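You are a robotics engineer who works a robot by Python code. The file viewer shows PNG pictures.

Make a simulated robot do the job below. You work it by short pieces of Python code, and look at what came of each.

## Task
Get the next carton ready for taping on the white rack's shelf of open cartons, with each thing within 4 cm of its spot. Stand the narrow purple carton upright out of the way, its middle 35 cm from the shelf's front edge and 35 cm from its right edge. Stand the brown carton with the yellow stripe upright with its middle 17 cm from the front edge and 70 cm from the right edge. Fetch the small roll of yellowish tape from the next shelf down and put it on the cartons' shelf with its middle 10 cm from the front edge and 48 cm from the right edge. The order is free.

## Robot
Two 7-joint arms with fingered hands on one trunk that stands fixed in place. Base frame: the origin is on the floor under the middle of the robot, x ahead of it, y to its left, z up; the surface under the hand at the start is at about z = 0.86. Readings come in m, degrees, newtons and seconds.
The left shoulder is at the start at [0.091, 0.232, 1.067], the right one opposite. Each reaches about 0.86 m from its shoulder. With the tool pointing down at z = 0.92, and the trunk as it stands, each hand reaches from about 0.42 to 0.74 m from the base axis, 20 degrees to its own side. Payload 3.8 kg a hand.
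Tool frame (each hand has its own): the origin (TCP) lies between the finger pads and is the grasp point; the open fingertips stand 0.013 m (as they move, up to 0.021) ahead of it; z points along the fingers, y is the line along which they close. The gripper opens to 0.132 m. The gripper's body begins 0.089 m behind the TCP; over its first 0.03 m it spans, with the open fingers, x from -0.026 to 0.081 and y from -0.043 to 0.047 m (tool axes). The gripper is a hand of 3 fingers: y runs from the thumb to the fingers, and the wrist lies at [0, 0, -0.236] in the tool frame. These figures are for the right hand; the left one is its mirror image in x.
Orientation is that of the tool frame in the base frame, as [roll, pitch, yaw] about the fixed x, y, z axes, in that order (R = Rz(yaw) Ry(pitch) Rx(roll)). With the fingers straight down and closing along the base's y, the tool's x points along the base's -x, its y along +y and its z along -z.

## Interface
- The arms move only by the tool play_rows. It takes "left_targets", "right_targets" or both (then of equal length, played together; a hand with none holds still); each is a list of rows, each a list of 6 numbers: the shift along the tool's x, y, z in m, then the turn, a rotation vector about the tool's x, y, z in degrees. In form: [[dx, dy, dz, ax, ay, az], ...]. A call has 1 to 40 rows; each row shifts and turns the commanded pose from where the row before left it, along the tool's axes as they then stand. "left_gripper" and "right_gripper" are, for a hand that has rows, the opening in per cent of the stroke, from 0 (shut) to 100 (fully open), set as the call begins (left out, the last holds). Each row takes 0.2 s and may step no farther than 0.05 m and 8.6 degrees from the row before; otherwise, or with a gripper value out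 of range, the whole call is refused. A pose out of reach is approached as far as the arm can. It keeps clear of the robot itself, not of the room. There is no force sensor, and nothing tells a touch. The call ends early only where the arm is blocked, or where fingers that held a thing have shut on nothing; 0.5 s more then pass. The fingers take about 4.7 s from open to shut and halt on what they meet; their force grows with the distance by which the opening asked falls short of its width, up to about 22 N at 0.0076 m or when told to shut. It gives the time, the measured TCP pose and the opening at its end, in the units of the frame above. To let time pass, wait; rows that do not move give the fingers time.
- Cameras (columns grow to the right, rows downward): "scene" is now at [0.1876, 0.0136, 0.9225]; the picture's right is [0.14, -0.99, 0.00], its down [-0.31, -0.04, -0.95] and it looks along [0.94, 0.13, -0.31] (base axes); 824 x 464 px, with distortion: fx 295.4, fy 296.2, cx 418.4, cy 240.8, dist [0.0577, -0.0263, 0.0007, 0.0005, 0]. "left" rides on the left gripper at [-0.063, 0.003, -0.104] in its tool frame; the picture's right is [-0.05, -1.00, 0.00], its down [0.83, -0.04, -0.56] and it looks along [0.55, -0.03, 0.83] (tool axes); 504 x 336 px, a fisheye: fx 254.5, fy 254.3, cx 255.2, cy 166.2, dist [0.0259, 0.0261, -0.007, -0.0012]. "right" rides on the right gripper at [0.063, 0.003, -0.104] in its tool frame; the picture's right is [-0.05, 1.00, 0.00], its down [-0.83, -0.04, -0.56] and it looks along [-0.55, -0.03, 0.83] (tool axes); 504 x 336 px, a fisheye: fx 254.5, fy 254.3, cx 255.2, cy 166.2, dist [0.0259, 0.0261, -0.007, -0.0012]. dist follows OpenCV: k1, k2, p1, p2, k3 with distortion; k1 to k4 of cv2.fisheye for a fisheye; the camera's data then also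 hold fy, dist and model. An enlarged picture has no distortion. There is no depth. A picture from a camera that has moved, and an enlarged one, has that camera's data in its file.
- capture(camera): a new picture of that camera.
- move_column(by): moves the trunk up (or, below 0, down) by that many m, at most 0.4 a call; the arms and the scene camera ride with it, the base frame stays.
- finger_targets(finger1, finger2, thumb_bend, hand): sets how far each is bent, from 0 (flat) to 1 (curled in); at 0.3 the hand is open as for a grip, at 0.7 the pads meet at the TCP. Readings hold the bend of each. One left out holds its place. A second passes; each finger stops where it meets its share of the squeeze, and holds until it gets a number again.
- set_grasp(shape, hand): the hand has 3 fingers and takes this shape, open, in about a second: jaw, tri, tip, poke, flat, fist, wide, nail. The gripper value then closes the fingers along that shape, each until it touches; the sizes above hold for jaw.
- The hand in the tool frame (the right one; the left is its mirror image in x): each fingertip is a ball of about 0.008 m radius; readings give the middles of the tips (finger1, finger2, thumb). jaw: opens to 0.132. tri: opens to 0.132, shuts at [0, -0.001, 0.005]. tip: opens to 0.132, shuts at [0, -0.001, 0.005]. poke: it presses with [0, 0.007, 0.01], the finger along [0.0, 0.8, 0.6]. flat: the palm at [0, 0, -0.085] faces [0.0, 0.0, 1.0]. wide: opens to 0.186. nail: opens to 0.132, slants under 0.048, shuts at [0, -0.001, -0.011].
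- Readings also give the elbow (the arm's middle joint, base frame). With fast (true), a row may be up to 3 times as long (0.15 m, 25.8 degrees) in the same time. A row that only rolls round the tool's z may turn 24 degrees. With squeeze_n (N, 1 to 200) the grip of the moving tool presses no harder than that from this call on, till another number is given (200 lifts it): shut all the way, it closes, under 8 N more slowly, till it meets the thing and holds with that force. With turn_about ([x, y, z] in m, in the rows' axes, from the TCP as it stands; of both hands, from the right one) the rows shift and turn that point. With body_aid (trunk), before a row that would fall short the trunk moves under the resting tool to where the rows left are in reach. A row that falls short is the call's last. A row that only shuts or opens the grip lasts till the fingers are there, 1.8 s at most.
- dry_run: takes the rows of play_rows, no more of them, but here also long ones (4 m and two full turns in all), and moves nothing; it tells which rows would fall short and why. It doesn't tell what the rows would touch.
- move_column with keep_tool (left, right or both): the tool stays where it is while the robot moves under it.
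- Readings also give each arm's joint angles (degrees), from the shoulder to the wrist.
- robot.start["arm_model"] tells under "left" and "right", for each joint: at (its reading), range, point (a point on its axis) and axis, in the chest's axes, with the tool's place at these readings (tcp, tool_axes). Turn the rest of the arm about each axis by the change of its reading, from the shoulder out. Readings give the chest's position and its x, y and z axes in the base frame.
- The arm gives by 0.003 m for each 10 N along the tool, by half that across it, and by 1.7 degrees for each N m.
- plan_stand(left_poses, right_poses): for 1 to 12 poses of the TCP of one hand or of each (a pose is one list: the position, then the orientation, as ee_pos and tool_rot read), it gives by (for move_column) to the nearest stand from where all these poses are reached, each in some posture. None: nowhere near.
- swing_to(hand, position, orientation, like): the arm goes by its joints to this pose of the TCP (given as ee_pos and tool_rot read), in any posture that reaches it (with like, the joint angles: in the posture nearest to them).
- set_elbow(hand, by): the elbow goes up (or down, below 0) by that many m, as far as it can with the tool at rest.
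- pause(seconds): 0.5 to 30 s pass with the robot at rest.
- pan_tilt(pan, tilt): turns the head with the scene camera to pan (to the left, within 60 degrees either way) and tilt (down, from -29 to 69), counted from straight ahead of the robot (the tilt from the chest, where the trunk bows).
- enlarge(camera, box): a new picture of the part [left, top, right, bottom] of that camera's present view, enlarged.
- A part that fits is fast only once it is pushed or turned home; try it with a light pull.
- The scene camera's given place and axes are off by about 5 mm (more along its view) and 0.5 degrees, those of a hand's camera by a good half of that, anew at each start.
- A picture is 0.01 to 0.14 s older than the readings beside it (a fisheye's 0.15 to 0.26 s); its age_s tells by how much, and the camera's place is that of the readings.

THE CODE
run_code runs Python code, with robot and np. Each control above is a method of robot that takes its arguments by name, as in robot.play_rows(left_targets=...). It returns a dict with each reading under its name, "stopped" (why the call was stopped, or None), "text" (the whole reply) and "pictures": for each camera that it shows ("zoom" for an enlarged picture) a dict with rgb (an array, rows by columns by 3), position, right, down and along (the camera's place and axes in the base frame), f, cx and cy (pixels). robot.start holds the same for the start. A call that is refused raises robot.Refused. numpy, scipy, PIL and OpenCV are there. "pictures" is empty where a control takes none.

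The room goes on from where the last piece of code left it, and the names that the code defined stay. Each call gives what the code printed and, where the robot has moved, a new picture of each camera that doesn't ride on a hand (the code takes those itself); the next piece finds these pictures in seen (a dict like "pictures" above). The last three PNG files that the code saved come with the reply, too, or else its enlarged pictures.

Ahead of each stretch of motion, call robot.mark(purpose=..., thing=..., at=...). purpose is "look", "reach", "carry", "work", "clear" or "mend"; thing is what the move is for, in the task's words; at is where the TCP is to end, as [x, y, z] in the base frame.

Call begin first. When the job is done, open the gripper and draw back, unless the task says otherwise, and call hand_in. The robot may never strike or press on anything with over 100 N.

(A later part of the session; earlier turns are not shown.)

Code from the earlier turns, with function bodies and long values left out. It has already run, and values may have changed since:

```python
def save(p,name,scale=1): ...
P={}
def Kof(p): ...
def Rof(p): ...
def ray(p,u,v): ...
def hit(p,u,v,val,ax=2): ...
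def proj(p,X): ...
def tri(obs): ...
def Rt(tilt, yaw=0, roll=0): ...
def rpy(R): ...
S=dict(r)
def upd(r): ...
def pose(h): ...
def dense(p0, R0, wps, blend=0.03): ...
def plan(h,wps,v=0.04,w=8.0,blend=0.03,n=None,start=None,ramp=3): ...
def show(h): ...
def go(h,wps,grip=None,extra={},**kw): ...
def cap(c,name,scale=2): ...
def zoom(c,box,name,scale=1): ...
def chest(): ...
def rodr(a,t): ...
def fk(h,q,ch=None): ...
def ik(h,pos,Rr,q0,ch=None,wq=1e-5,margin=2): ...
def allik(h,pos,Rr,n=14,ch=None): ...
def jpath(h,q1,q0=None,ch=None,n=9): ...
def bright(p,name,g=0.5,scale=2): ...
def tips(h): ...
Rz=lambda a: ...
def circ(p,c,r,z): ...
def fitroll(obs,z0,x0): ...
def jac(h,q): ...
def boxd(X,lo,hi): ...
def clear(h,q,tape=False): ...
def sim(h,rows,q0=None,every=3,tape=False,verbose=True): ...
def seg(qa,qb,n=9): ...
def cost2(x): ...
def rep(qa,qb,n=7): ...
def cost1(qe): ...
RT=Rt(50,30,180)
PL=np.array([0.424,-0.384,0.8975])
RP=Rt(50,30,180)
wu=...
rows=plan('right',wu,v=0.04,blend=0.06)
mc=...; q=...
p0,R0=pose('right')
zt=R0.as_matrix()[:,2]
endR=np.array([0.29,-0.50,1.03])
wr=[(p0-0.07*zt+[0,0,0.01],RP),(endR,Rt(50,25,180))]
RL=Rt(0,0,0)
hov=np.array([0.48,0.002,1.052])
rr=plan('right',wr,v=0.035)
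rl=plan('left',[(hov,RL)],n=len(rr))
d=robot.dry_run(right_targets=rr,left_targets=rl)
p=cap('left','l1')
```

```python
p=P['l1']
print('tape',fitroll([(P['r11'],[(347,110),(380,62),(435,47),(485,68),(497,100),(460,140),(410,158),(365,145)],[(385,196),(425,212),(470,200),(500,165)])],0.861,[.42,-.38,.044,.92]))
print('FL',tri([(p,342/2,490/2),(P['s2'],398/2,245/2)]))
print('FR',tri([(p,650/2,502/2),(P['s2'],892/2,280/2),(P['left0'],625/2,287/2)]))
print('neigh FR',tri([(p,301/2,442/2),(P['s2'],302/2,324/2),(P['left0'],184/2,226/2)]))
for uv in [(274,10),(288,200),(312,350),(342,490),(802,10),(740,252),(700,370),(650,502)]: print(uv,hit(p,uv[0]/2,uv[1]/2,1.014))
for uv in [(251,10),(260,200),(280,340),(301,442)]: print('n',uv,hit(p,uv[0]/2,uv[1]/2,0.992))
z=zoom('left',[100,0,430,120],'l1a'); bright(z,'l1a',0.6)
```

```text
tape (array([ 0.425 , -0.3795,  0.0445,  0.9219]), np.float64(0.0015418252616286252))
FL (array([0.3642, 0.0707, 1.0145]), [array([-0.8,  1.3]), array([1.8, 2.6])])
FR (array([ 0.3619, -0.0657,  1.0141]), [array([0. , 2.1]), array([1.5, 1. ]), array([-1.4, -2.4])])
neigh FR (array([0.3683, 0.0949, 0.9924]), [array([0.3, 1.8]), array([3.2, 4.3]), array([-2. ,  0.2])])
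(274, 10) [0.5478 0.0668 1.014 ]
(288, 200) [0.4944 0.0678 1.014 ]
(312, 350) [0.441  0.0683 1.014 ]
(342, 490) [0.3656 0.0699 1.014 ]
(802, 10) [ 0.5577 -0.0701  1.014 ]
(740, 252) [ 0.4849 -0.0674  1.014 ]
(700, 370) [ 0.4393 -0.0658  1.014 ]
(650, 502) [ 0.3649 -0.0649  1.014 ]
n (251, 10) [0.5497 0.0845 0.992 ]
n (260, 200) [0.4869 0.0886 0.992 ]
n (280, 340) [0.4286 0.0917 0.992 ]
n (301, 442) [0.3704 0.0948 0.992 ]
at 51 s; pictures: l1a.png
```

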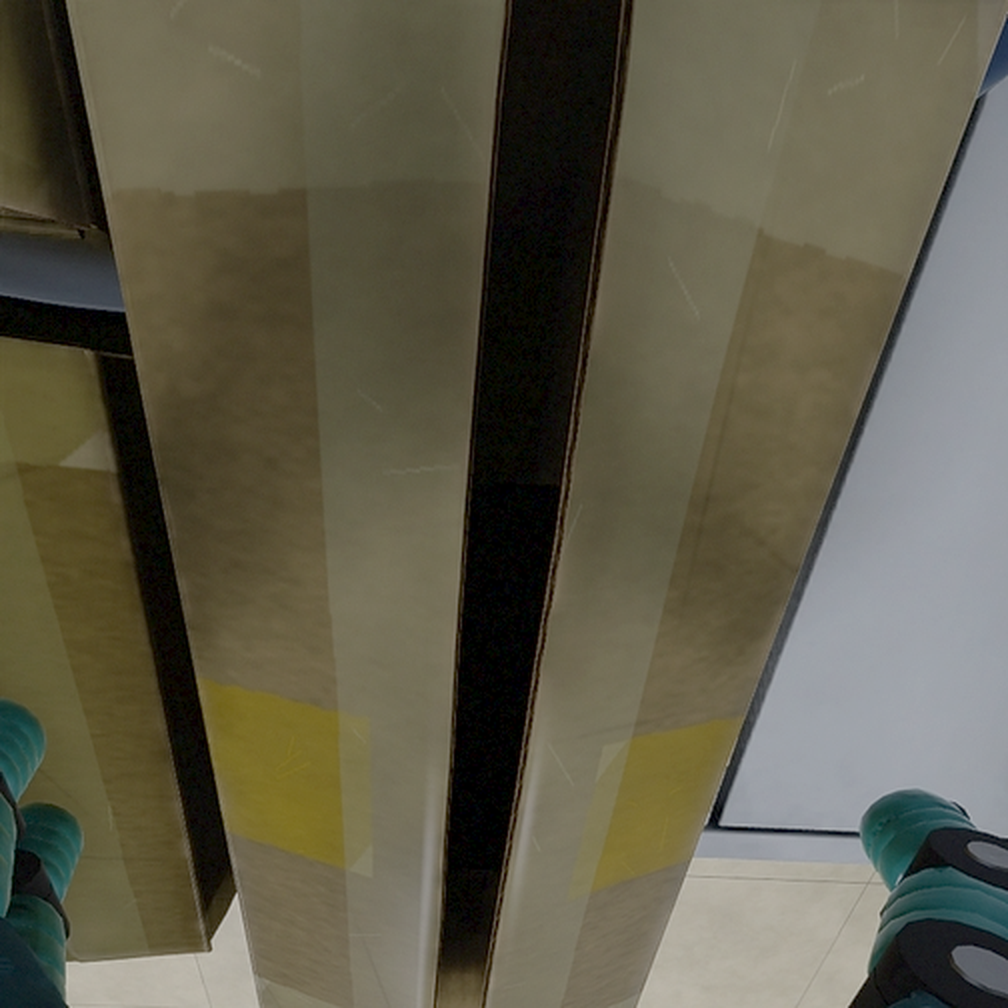

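```python
GB=np.array([0.480,-0.002,0.999]);RB=Rt(0,-1,0)
robot.mark(purpose="reach", thing="brown carton with the yellow stripe", at=[float(a) for a in GB])
go('left',[([0.480,-0.002,1.028],RB),(GB,RB)],grip=79,v=0.012,ramp=2,blend=0.005)
print(tips('left'))
p=cap('left','l2'); bright(p,'l2',0.6)
z=zoom('left',[20,90,170,200],'l2a'); bright(z,'l2a',0.6)
```

```text
t 52.3 stopped None {'ee_pos': [0.4811, -0.0025, 0.999], 'tool_rot': [179.9, 0.0, 179.2], 'opening': 0.1485, 'bend': [0.24, 0.24, 0.24], 'fingertips': [[-0.012, 0.0806, 0.0012], [0.0117, 0.0806, 0.0011], [-0.0002, -0.0823, 0.0001]], 'joint angles': [134.5, 43.1, -72.6, 89.0, -70.5, 99.4, -12.7], 'elbow': [0.3935, 0.2778, 1.1781]} [0.0466, -0.0006, 1.0535] [-0.353, 0.128]
[[ 0.4942  0.0779  0.9979]
 [ 0.4705  0.0783  0.998 ]
 [ 0.4802 -0.0848  0.9988]]
at 52 s; pictures: scene, l2.png, l2a.png
```

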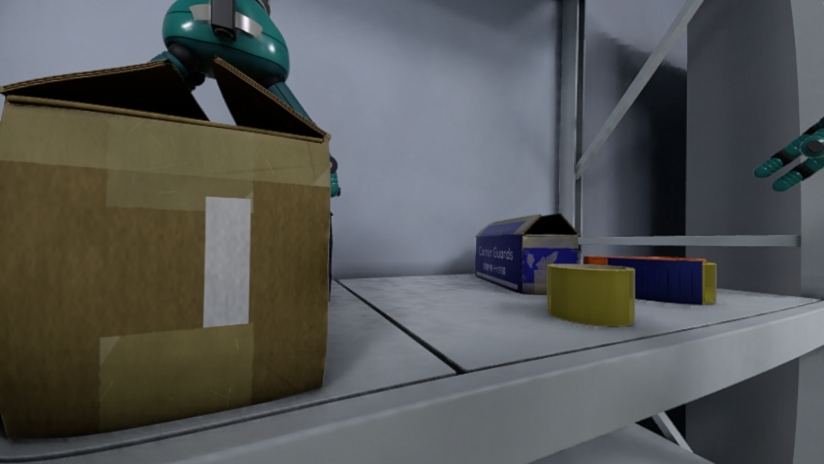

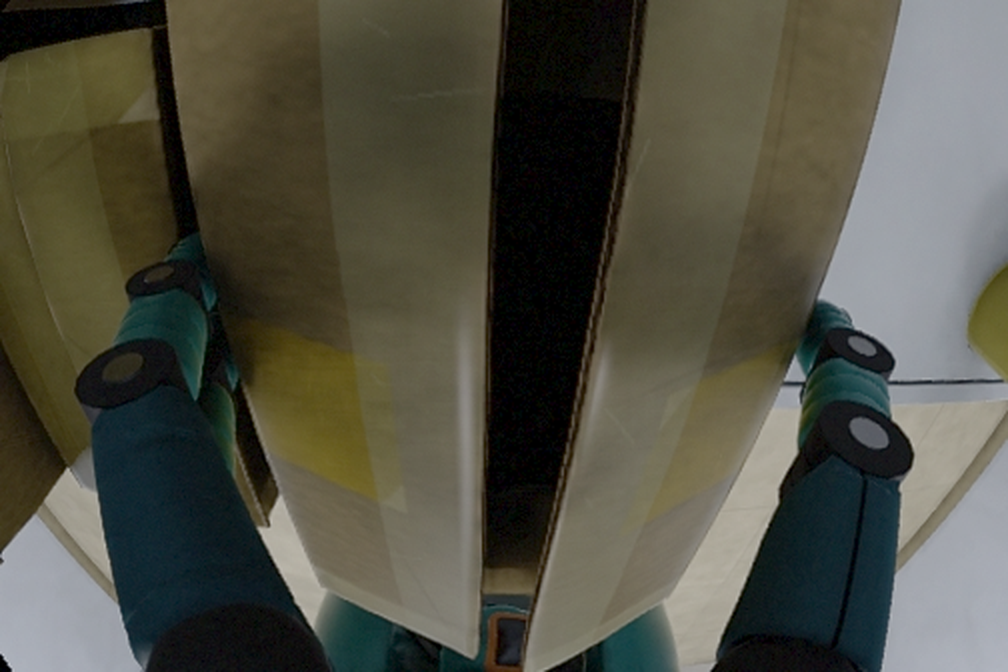

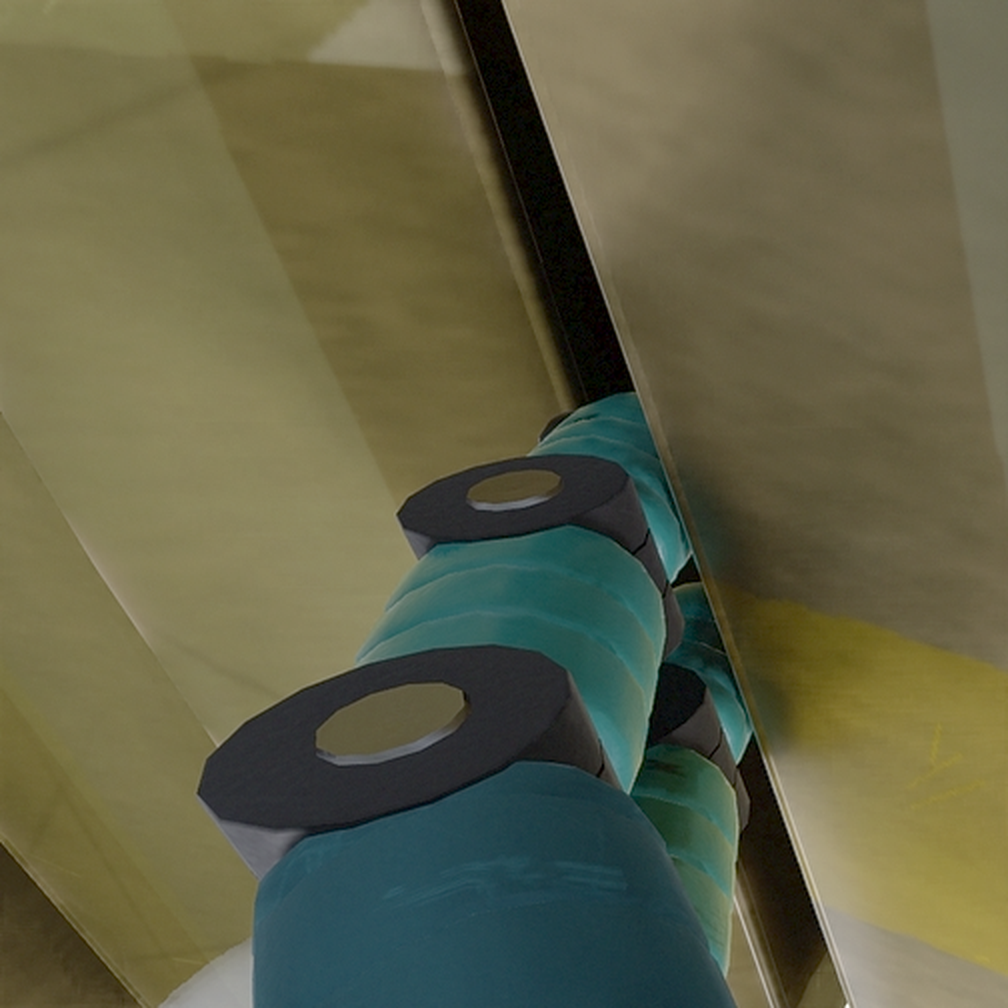

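```python
r=upd(robot.play_rows(left_targets=[[0]*6],left_gripper=0,squeeze_n=20)); show('left'); print(tips('left'))
p=cap('left','l3'); bright(p,'l3',0.6)
if 0.125<S['left_opening']<0.147:
    p0,R0=pose('left'); GBp=(p0,R0)
    robot.mark(purpose="carry", thing="brown carton with the yellow stripe", at=[0.481,-0.162,0.999])
    go('left',[(p0+[-0.004,-0.012,0.02],R0)],v=0.01,ramp=2)
    p=cap('left','l4'); bright(p,'l4',0.6)
```

```text
t 53.4 stopped None {'ee_pos': [0.4795, -0.0025, 1.0007], 'tool_rot': [179.9, 0.0, 179.2], 'opening': 0.1285, 'bend': [0.29, 0.29, 0.31], 'fingertips': [[-0.0113, 0.0747, 0.0039], [0.0123, 0.0747, 0.0033], [-0.0003, -0.0749, 0.003]], 'joint angles': [134.6, 43.0, -72.6, 88.9, -70.4, 99.5, -12.7], 'elbow': [0.3961, 0.2792, 1.179]} [0.0465, -0.0007, 1.0535] [-0.353, 0.128]
[[ 0.4918  0.072   0.9969]
 [ 0.4682  0.0724  0.9975]
 [ 0.4788 -0.0774  0.9976]]
t 54.7 stopped None {'ee_pos': [0.4746, -0.0139, 1.0196], 'tool_rot': [179.9, 0.0, 179.2], 'opening': 0.1287, 'bend': [0.3, 0.3, 0.31], 'fingertips': [[-0.0121, 0.074, 0.0042], [0.0119, 0.0734, 0.0039], [-0.0005, -0.0767, 0.0033]], 'joint angles': [136.8, 40.9, -71.8, 86.0, -69.2, 101.3, -12.3], 'elbow': [0.3922, 0.263, 1.1847]} [0.0466, -0.0005, 1.0535] [-0.353, 0.128]
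at 55 s; pictures: scene, l3.png, l4.png
```

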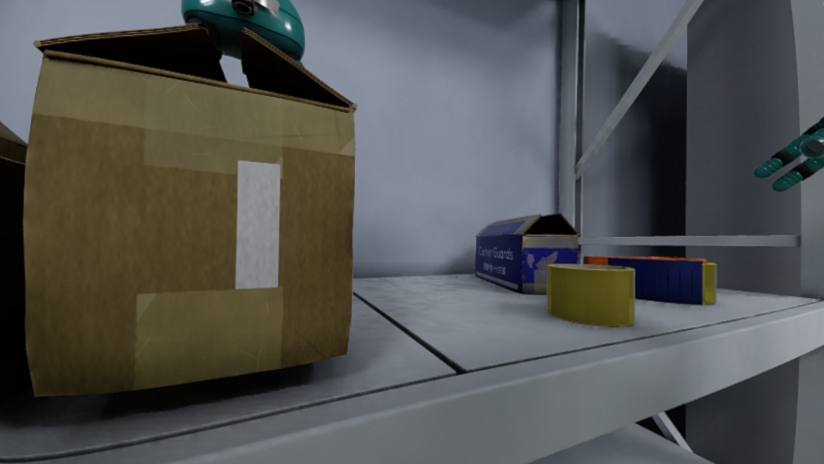

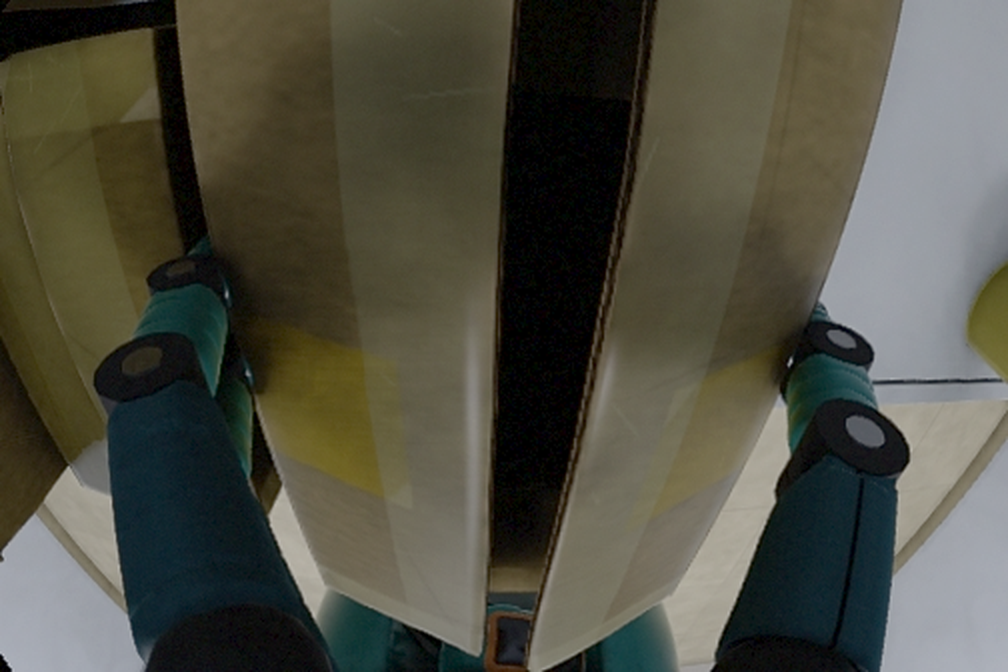

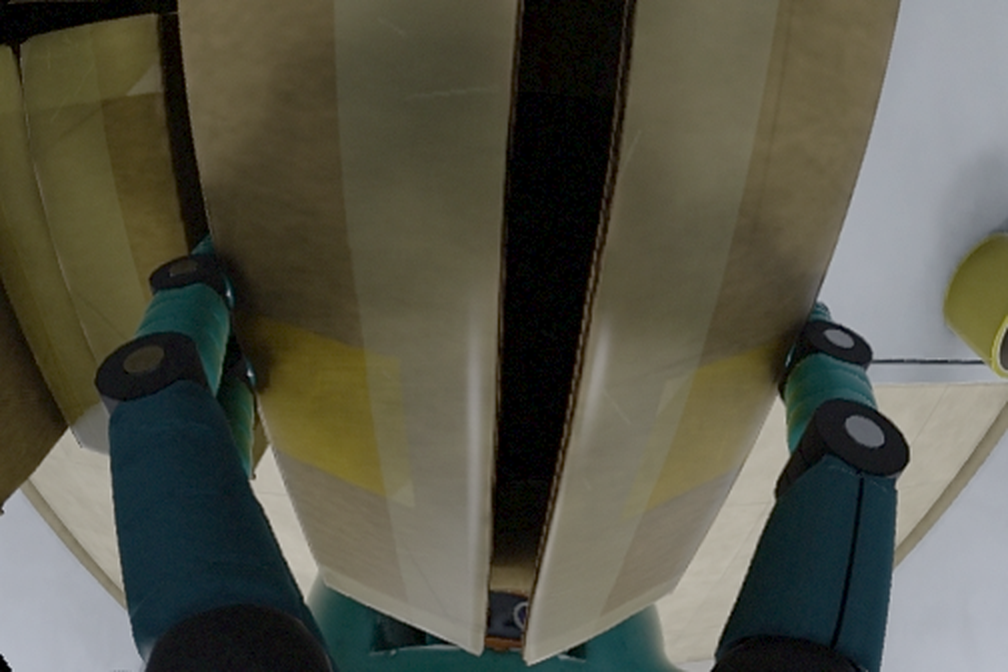

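```python
p0,R0=pose('left')
PB=np.array([0.483,-0.162,0.999])
wb=[([0.478,-0.160,1.02],RB),(PB,RB)]
d=robot.dry_run(left_targets=plan('left',wb,v=0.02,blend=0.015));print(d['text'])
if 'fall short' not in d['text']:
    robot.mark(purpose="carry", thing="brown carton with the yellow stripe", at=[float(a) for a in PB])
    go('left',wb,v=0.02,blend=0.015,ramp=4)
    p=cap('left','l5'); bright(p,'l5',0.6)
    p=cap('right','r12'); bright(p,'r12',0.7)
    p=cap('scene','s7')
```

```text
every row is in reach
left fingertips at the last pose, as now bent (base frame): [[0.497, -0.088, 0.995], [0.473, -0.087, 0.995], [0.482, -0.238, 0.996]]
t 57.4 stopped None {'ee_pos': [0.4844, -0.1619, 0.9999], 'tool_rot': [-179.9, 0.3, 178.7], 'opening': 0.1288, 'bend': [0.3, 0.3, 0.31], 'fingertips': [[-0.0121, 0.074, 0.0042], [0.0119, 0.0734, 0.0039], [-0.0005, -0.0767, 0.0033]], 'joint angles': [142.2, 13.5, -75.4, 53.4, -72.0, 99.5, -18.6], 'elbow': [0.3693, 0.1072, 1.179]} [0.0461, -0.0004, 1.0526] [-0.353, 0.128]
at 57 s; pictures: scene, l5.png, r12.png, s7.png
```

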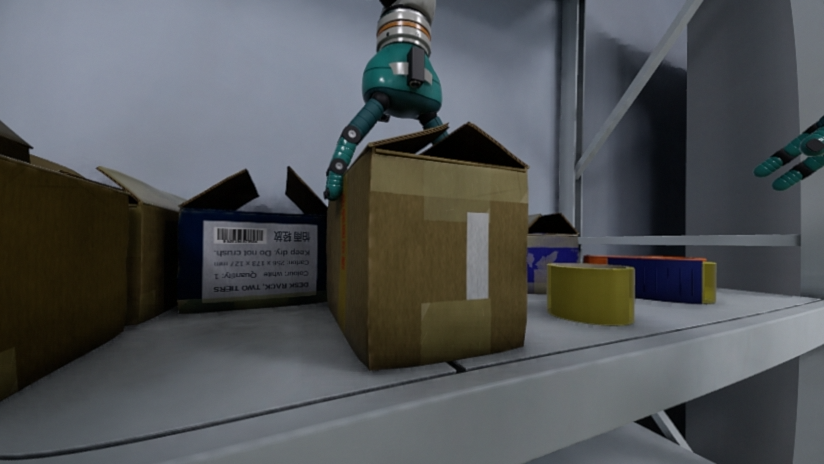

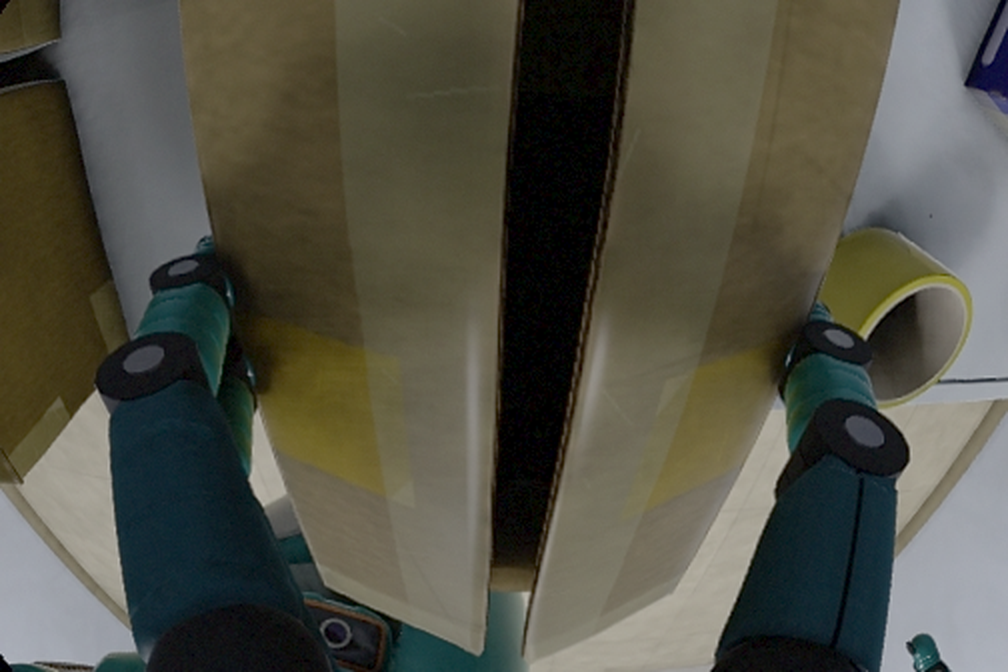

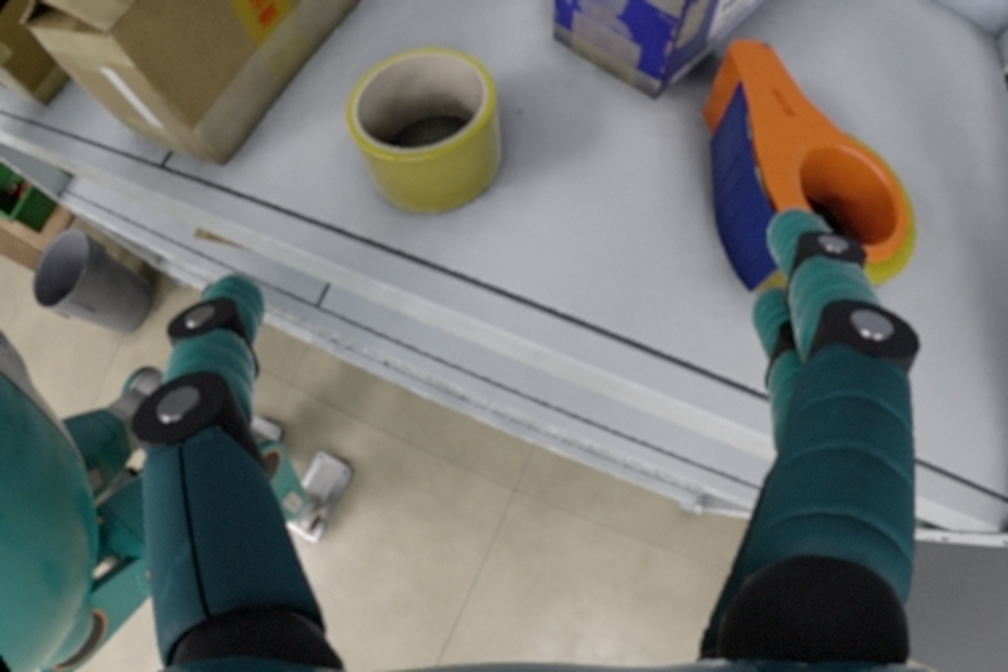

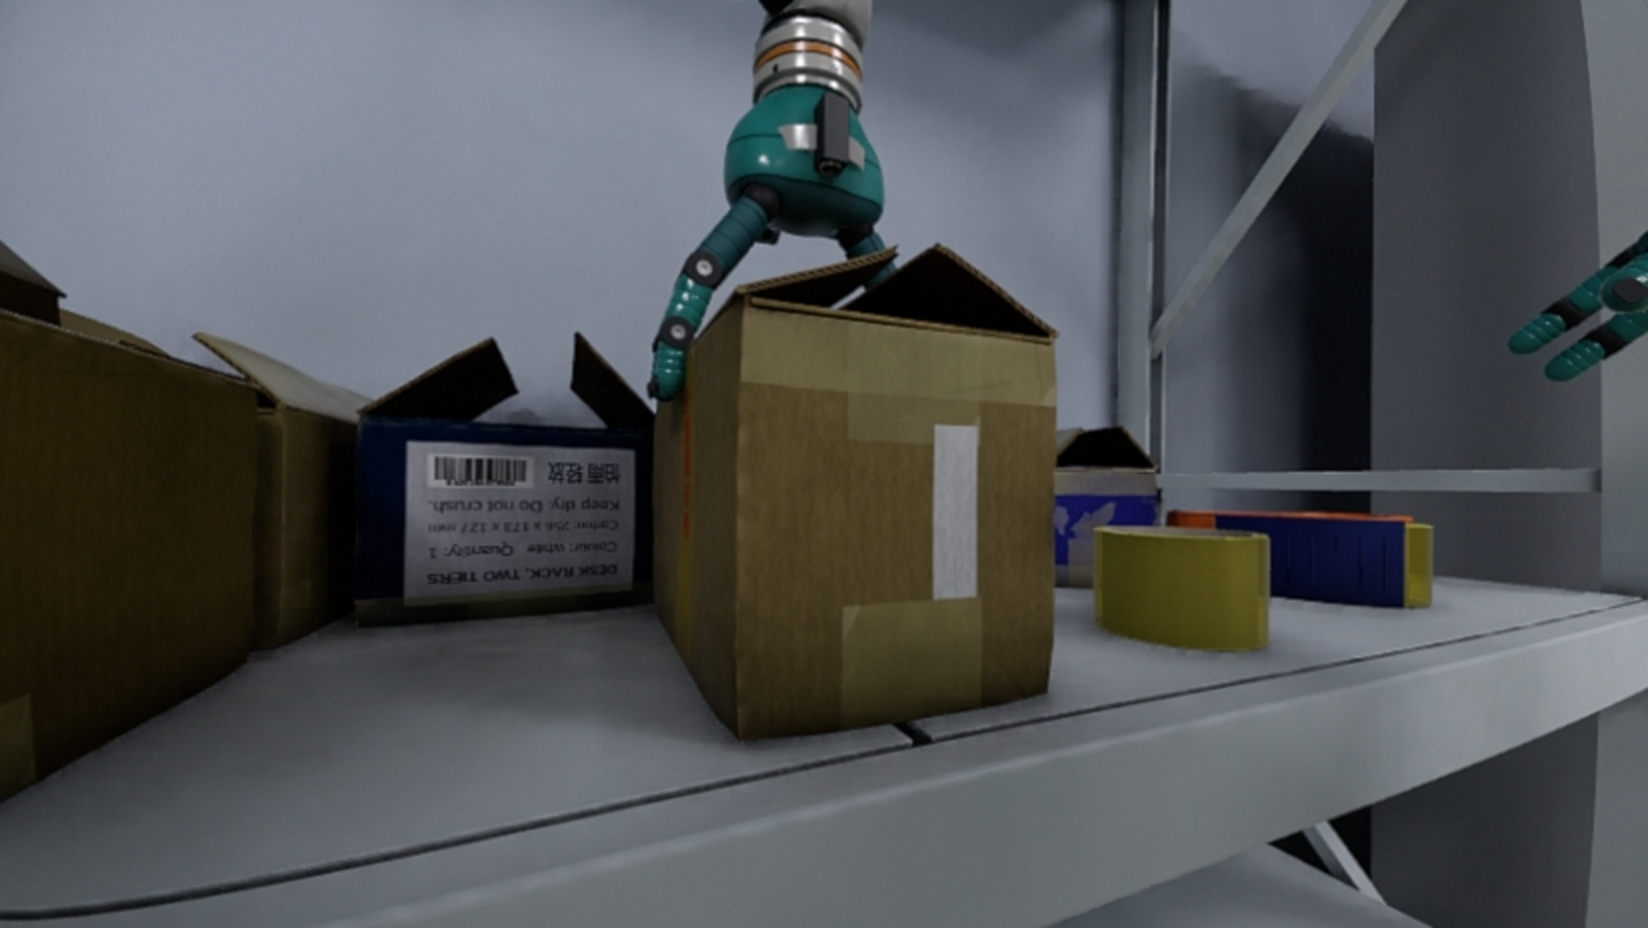

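```python
p0,R0=pose('left')
endL=np.array([0.43,-0.06,1.16])
wl=[(p0+[0,0,0.085],RB),(endL,Rt(12,-5,0))]
rows=plan('left',wl,v=0.035); sim('left',rows)
d=robot.dry_run(left_targets=rows);print(d['text'])
if 'fall short' not in d['text']:
    robot.mark(purpose="clear", thing="brown carton with the yellow stripe", at=[float(a) for a in endL])
    upd(robot.play_rows(left_targets=[[0]*6],left_gripper=88)); show('left')
    go('left',wl,grip=100,v=0.035)
    p=cap('left','l6'); bright(p,'l6',0.6)
    p=cap('right','r13'); bright(p,'r13',0.7)
    p=cap('scene','s8')
```

```text
0 [ 0.48 -0.16  1.01] [143.  13. -75.  52. -72. 100. -19.] elb [0.37 0.11 1.18] {'up': 0.123, 'low': 0.484, 'post': 0.606, 'purple': 0.167, 'disp': 0.301, 'brown': -0.025} 0.0
3 [ 0.48 -0.15  1.09] [151.  12. -73.  42. -70. 108. -24.] elb [0.34 0.09 1.22] {'up': 0.205, 'low': 0.566, 'post': 0.616, 'purple': 0.197, 'disp': 0.34, 'brown': 0.016} 0.0
6 [ 0.44 -0.08  1.15] [153.  31. -69.  72. -68. 108. -13.] elb [0.35 0.19 1.26] {'up': 0.254, 'low': 0.591, 'post': 0.684, 'purple': 0.294, 'disp': 0.43, 'brown': 0.072} 0.0
8 [ 0.43 -0.06  1.16] [155.  35. -68.  78. -67. 108. -12.] elb [0.34 0.22 1.27] {'up': 0.257, 'low': 0.594, 'post': 0.703, 'purple': 0.322, 'disp': 0.455, 'brown': 0.087} 0.0
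every row is in reach
left fingertips at the last pose, as now bent (base frame): [[0.449, 0.013, 1.158], [0.425, 0.015, 1.153], [0.424, -0.136, 1.157]]
t 58.8 stopped None {'ee_pos': [0.4844, -0.162, 0.9996], 'tool_rot': [-180.0, 0.3, 178.7], 'opening': 0.1636, 'bend': [0.15, 0.15, 0.02], 'fingertips': [[-0.0119, 0.0901, -0.0054], [0.0123, 0.0895, -0.0044], [0.0, -0.091, -0.0077]], 'joint angles': [142.2, 13.5, -75.5, 53.4, -72.0, 99.5, -18.6], 'elbow': [0.3693, 0.1072, 1.179]} [0.0462, -0.0005, 1.0525] [-0.353, 0.128]
t 61.0 stopped None {'ee_pos': [0.4295, -0.0594, 1.1605], 'tool_rot': [-179.8, 11.5, 175.0], 'opening': 0.1859, 'bend': [0.02, 0.02, 0.0], 'fingertips': [[-0.0126, 0.103, -0.0134], [0.0118, 0.1018, -0.0125], [0.0006, -0.1024, -0.0154]], 'joint angles': [154.0, 35.0, -66.9, 77.6, -67.5, 109.0, -11.9], 'elbow': [0.3444, 0.2169, 1.2672]} [0.0461, -0.0005, 1.0525] [-0.353, 0.128]
at 61 s; pictures: scene, l6.png, r13.png, s8.png
```

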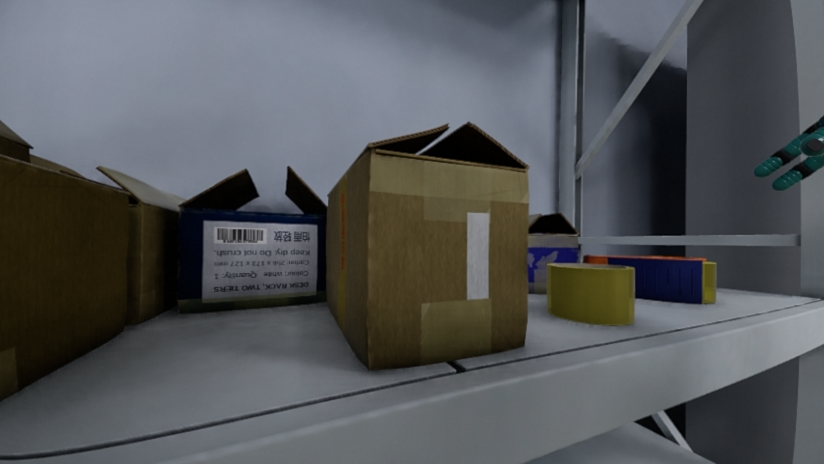

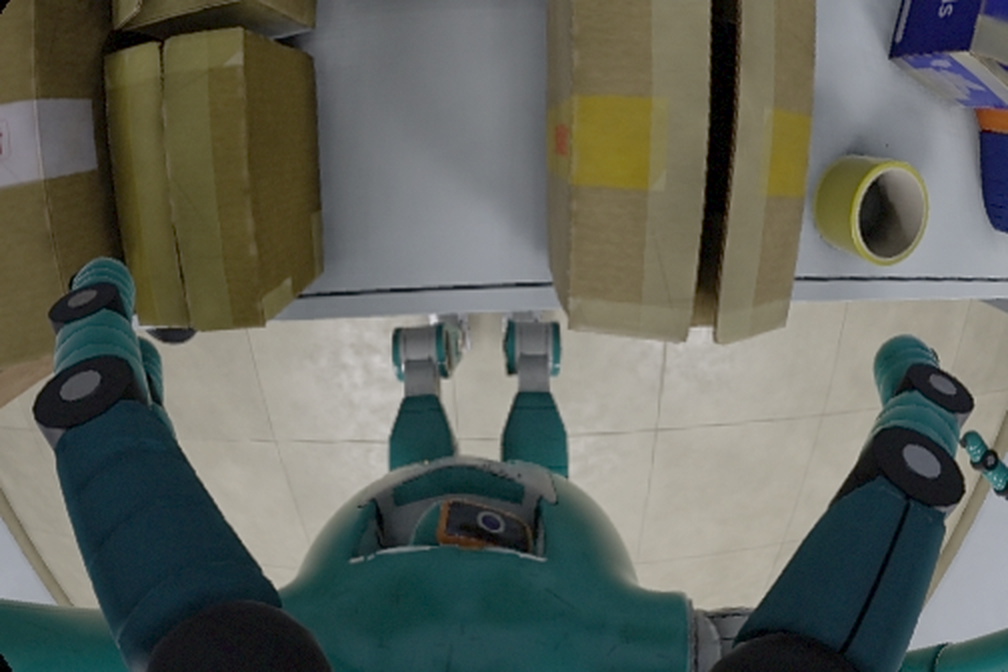

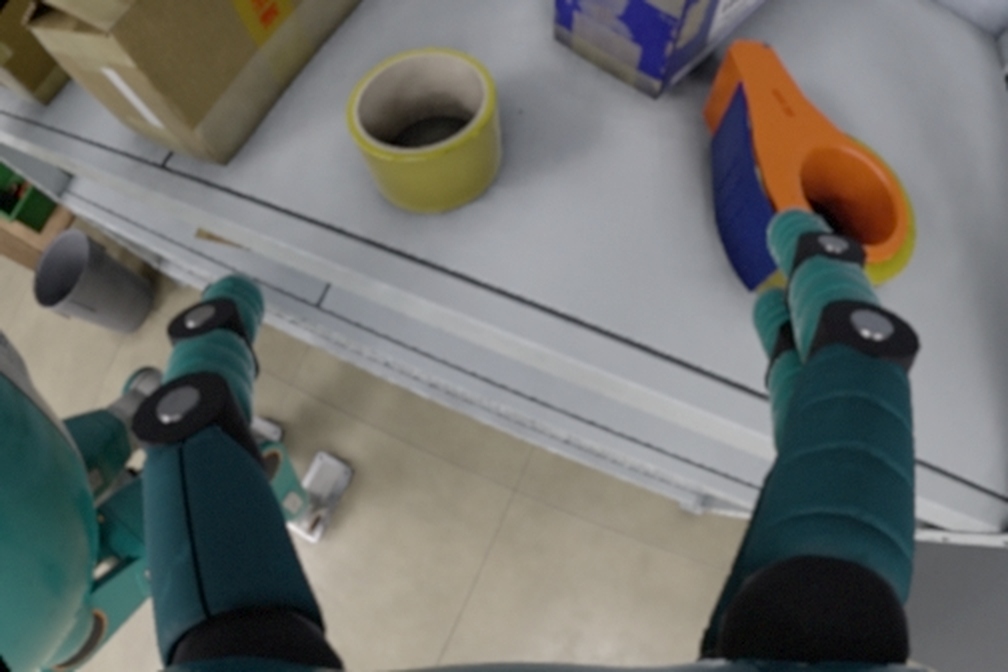

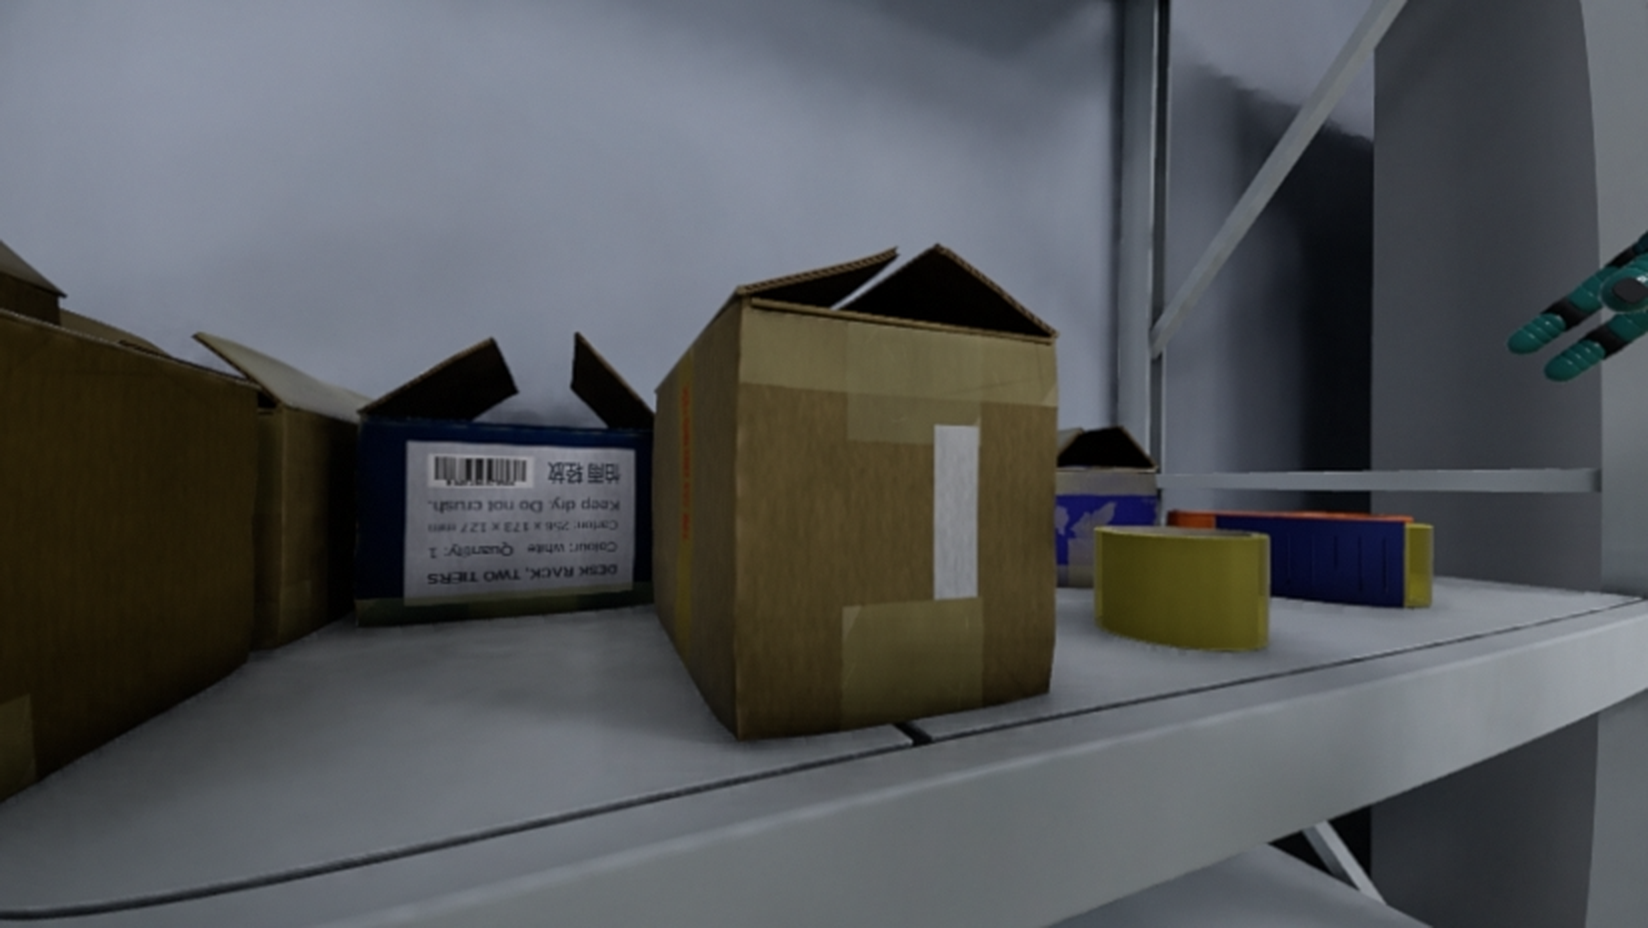

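```python
def rel(c): return 'front %.3f right %.3f'%(c[0]-0.325,c[1]+0.861)
def cen(FL,FR,L):
    u=(FL-FR)/np.linalg.norm(FL-FR); return (FL+FR)/2+L/2*np.array([u[1],-u[0],0])
p=P['l6'];FL=hit(p,568/2,329/2,1.014);FR=hit(p,787/2,326/2,1.014);print('brown',FL,FR,rel(cen(FL,FR,0.237)))
p=P['r13'];FL=hit(p,555/2,37/2,0.861);FR=hit(p,656/2,97/2,0.861);print('purple',FL,FR,rel(cen(FL,FR,0.272)))
x,e=fitroll([(p,[(347,110),(380,62),(435,48),(485,69),(497,101),(460,141),(410,159),(365,146)],[(385,197),(425,213),(470,201),(500,166)])],0.861,[.42,-.38,.044,.92]);print('tape',rel(x))
print('dispenser corner',hit(p,733/2,41/2,0.92),'was (0.55,-0.548)')
print('neighbour corner',hit(P['l6'],265/2,326/2,0.992),'was (0.368,0.095)')
print('navy flap tip',tri([(P['s8'],577/2,334/2),(P['zr1'],990/2,485/2)]),hit(P['s8'],357/2,627/2,0.861))
```

```text
brown [ 0.3625 -0.0914  1.014 ] [ 0.3589 -0.2289  1.014 ] front 0.154 right 0.698
purple [ 0.5695 -0.4115  0.861 ] [ 0.5379 -0.5039  0.861 ] front 0.357 right 0.359
tape front 0.099 right 0.481
dispenser corner [ 0.5573 -0.5422  0.92  ] was (0.55,-0.548)
neighbour corner [0.3639 0.0978 0.992 ] was (0.368,0.095)
navy flap tip (array([ 0.6044, -0.051 ,  1.0478]), [array([0.1, 0.2]), array([0.9, 0.3])]) [0.6467 0.0721 0.861 ]
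at 61 s; pictures: none, as the robot has not moved
```

Request:
hand_in()

```text
Handed in.
```

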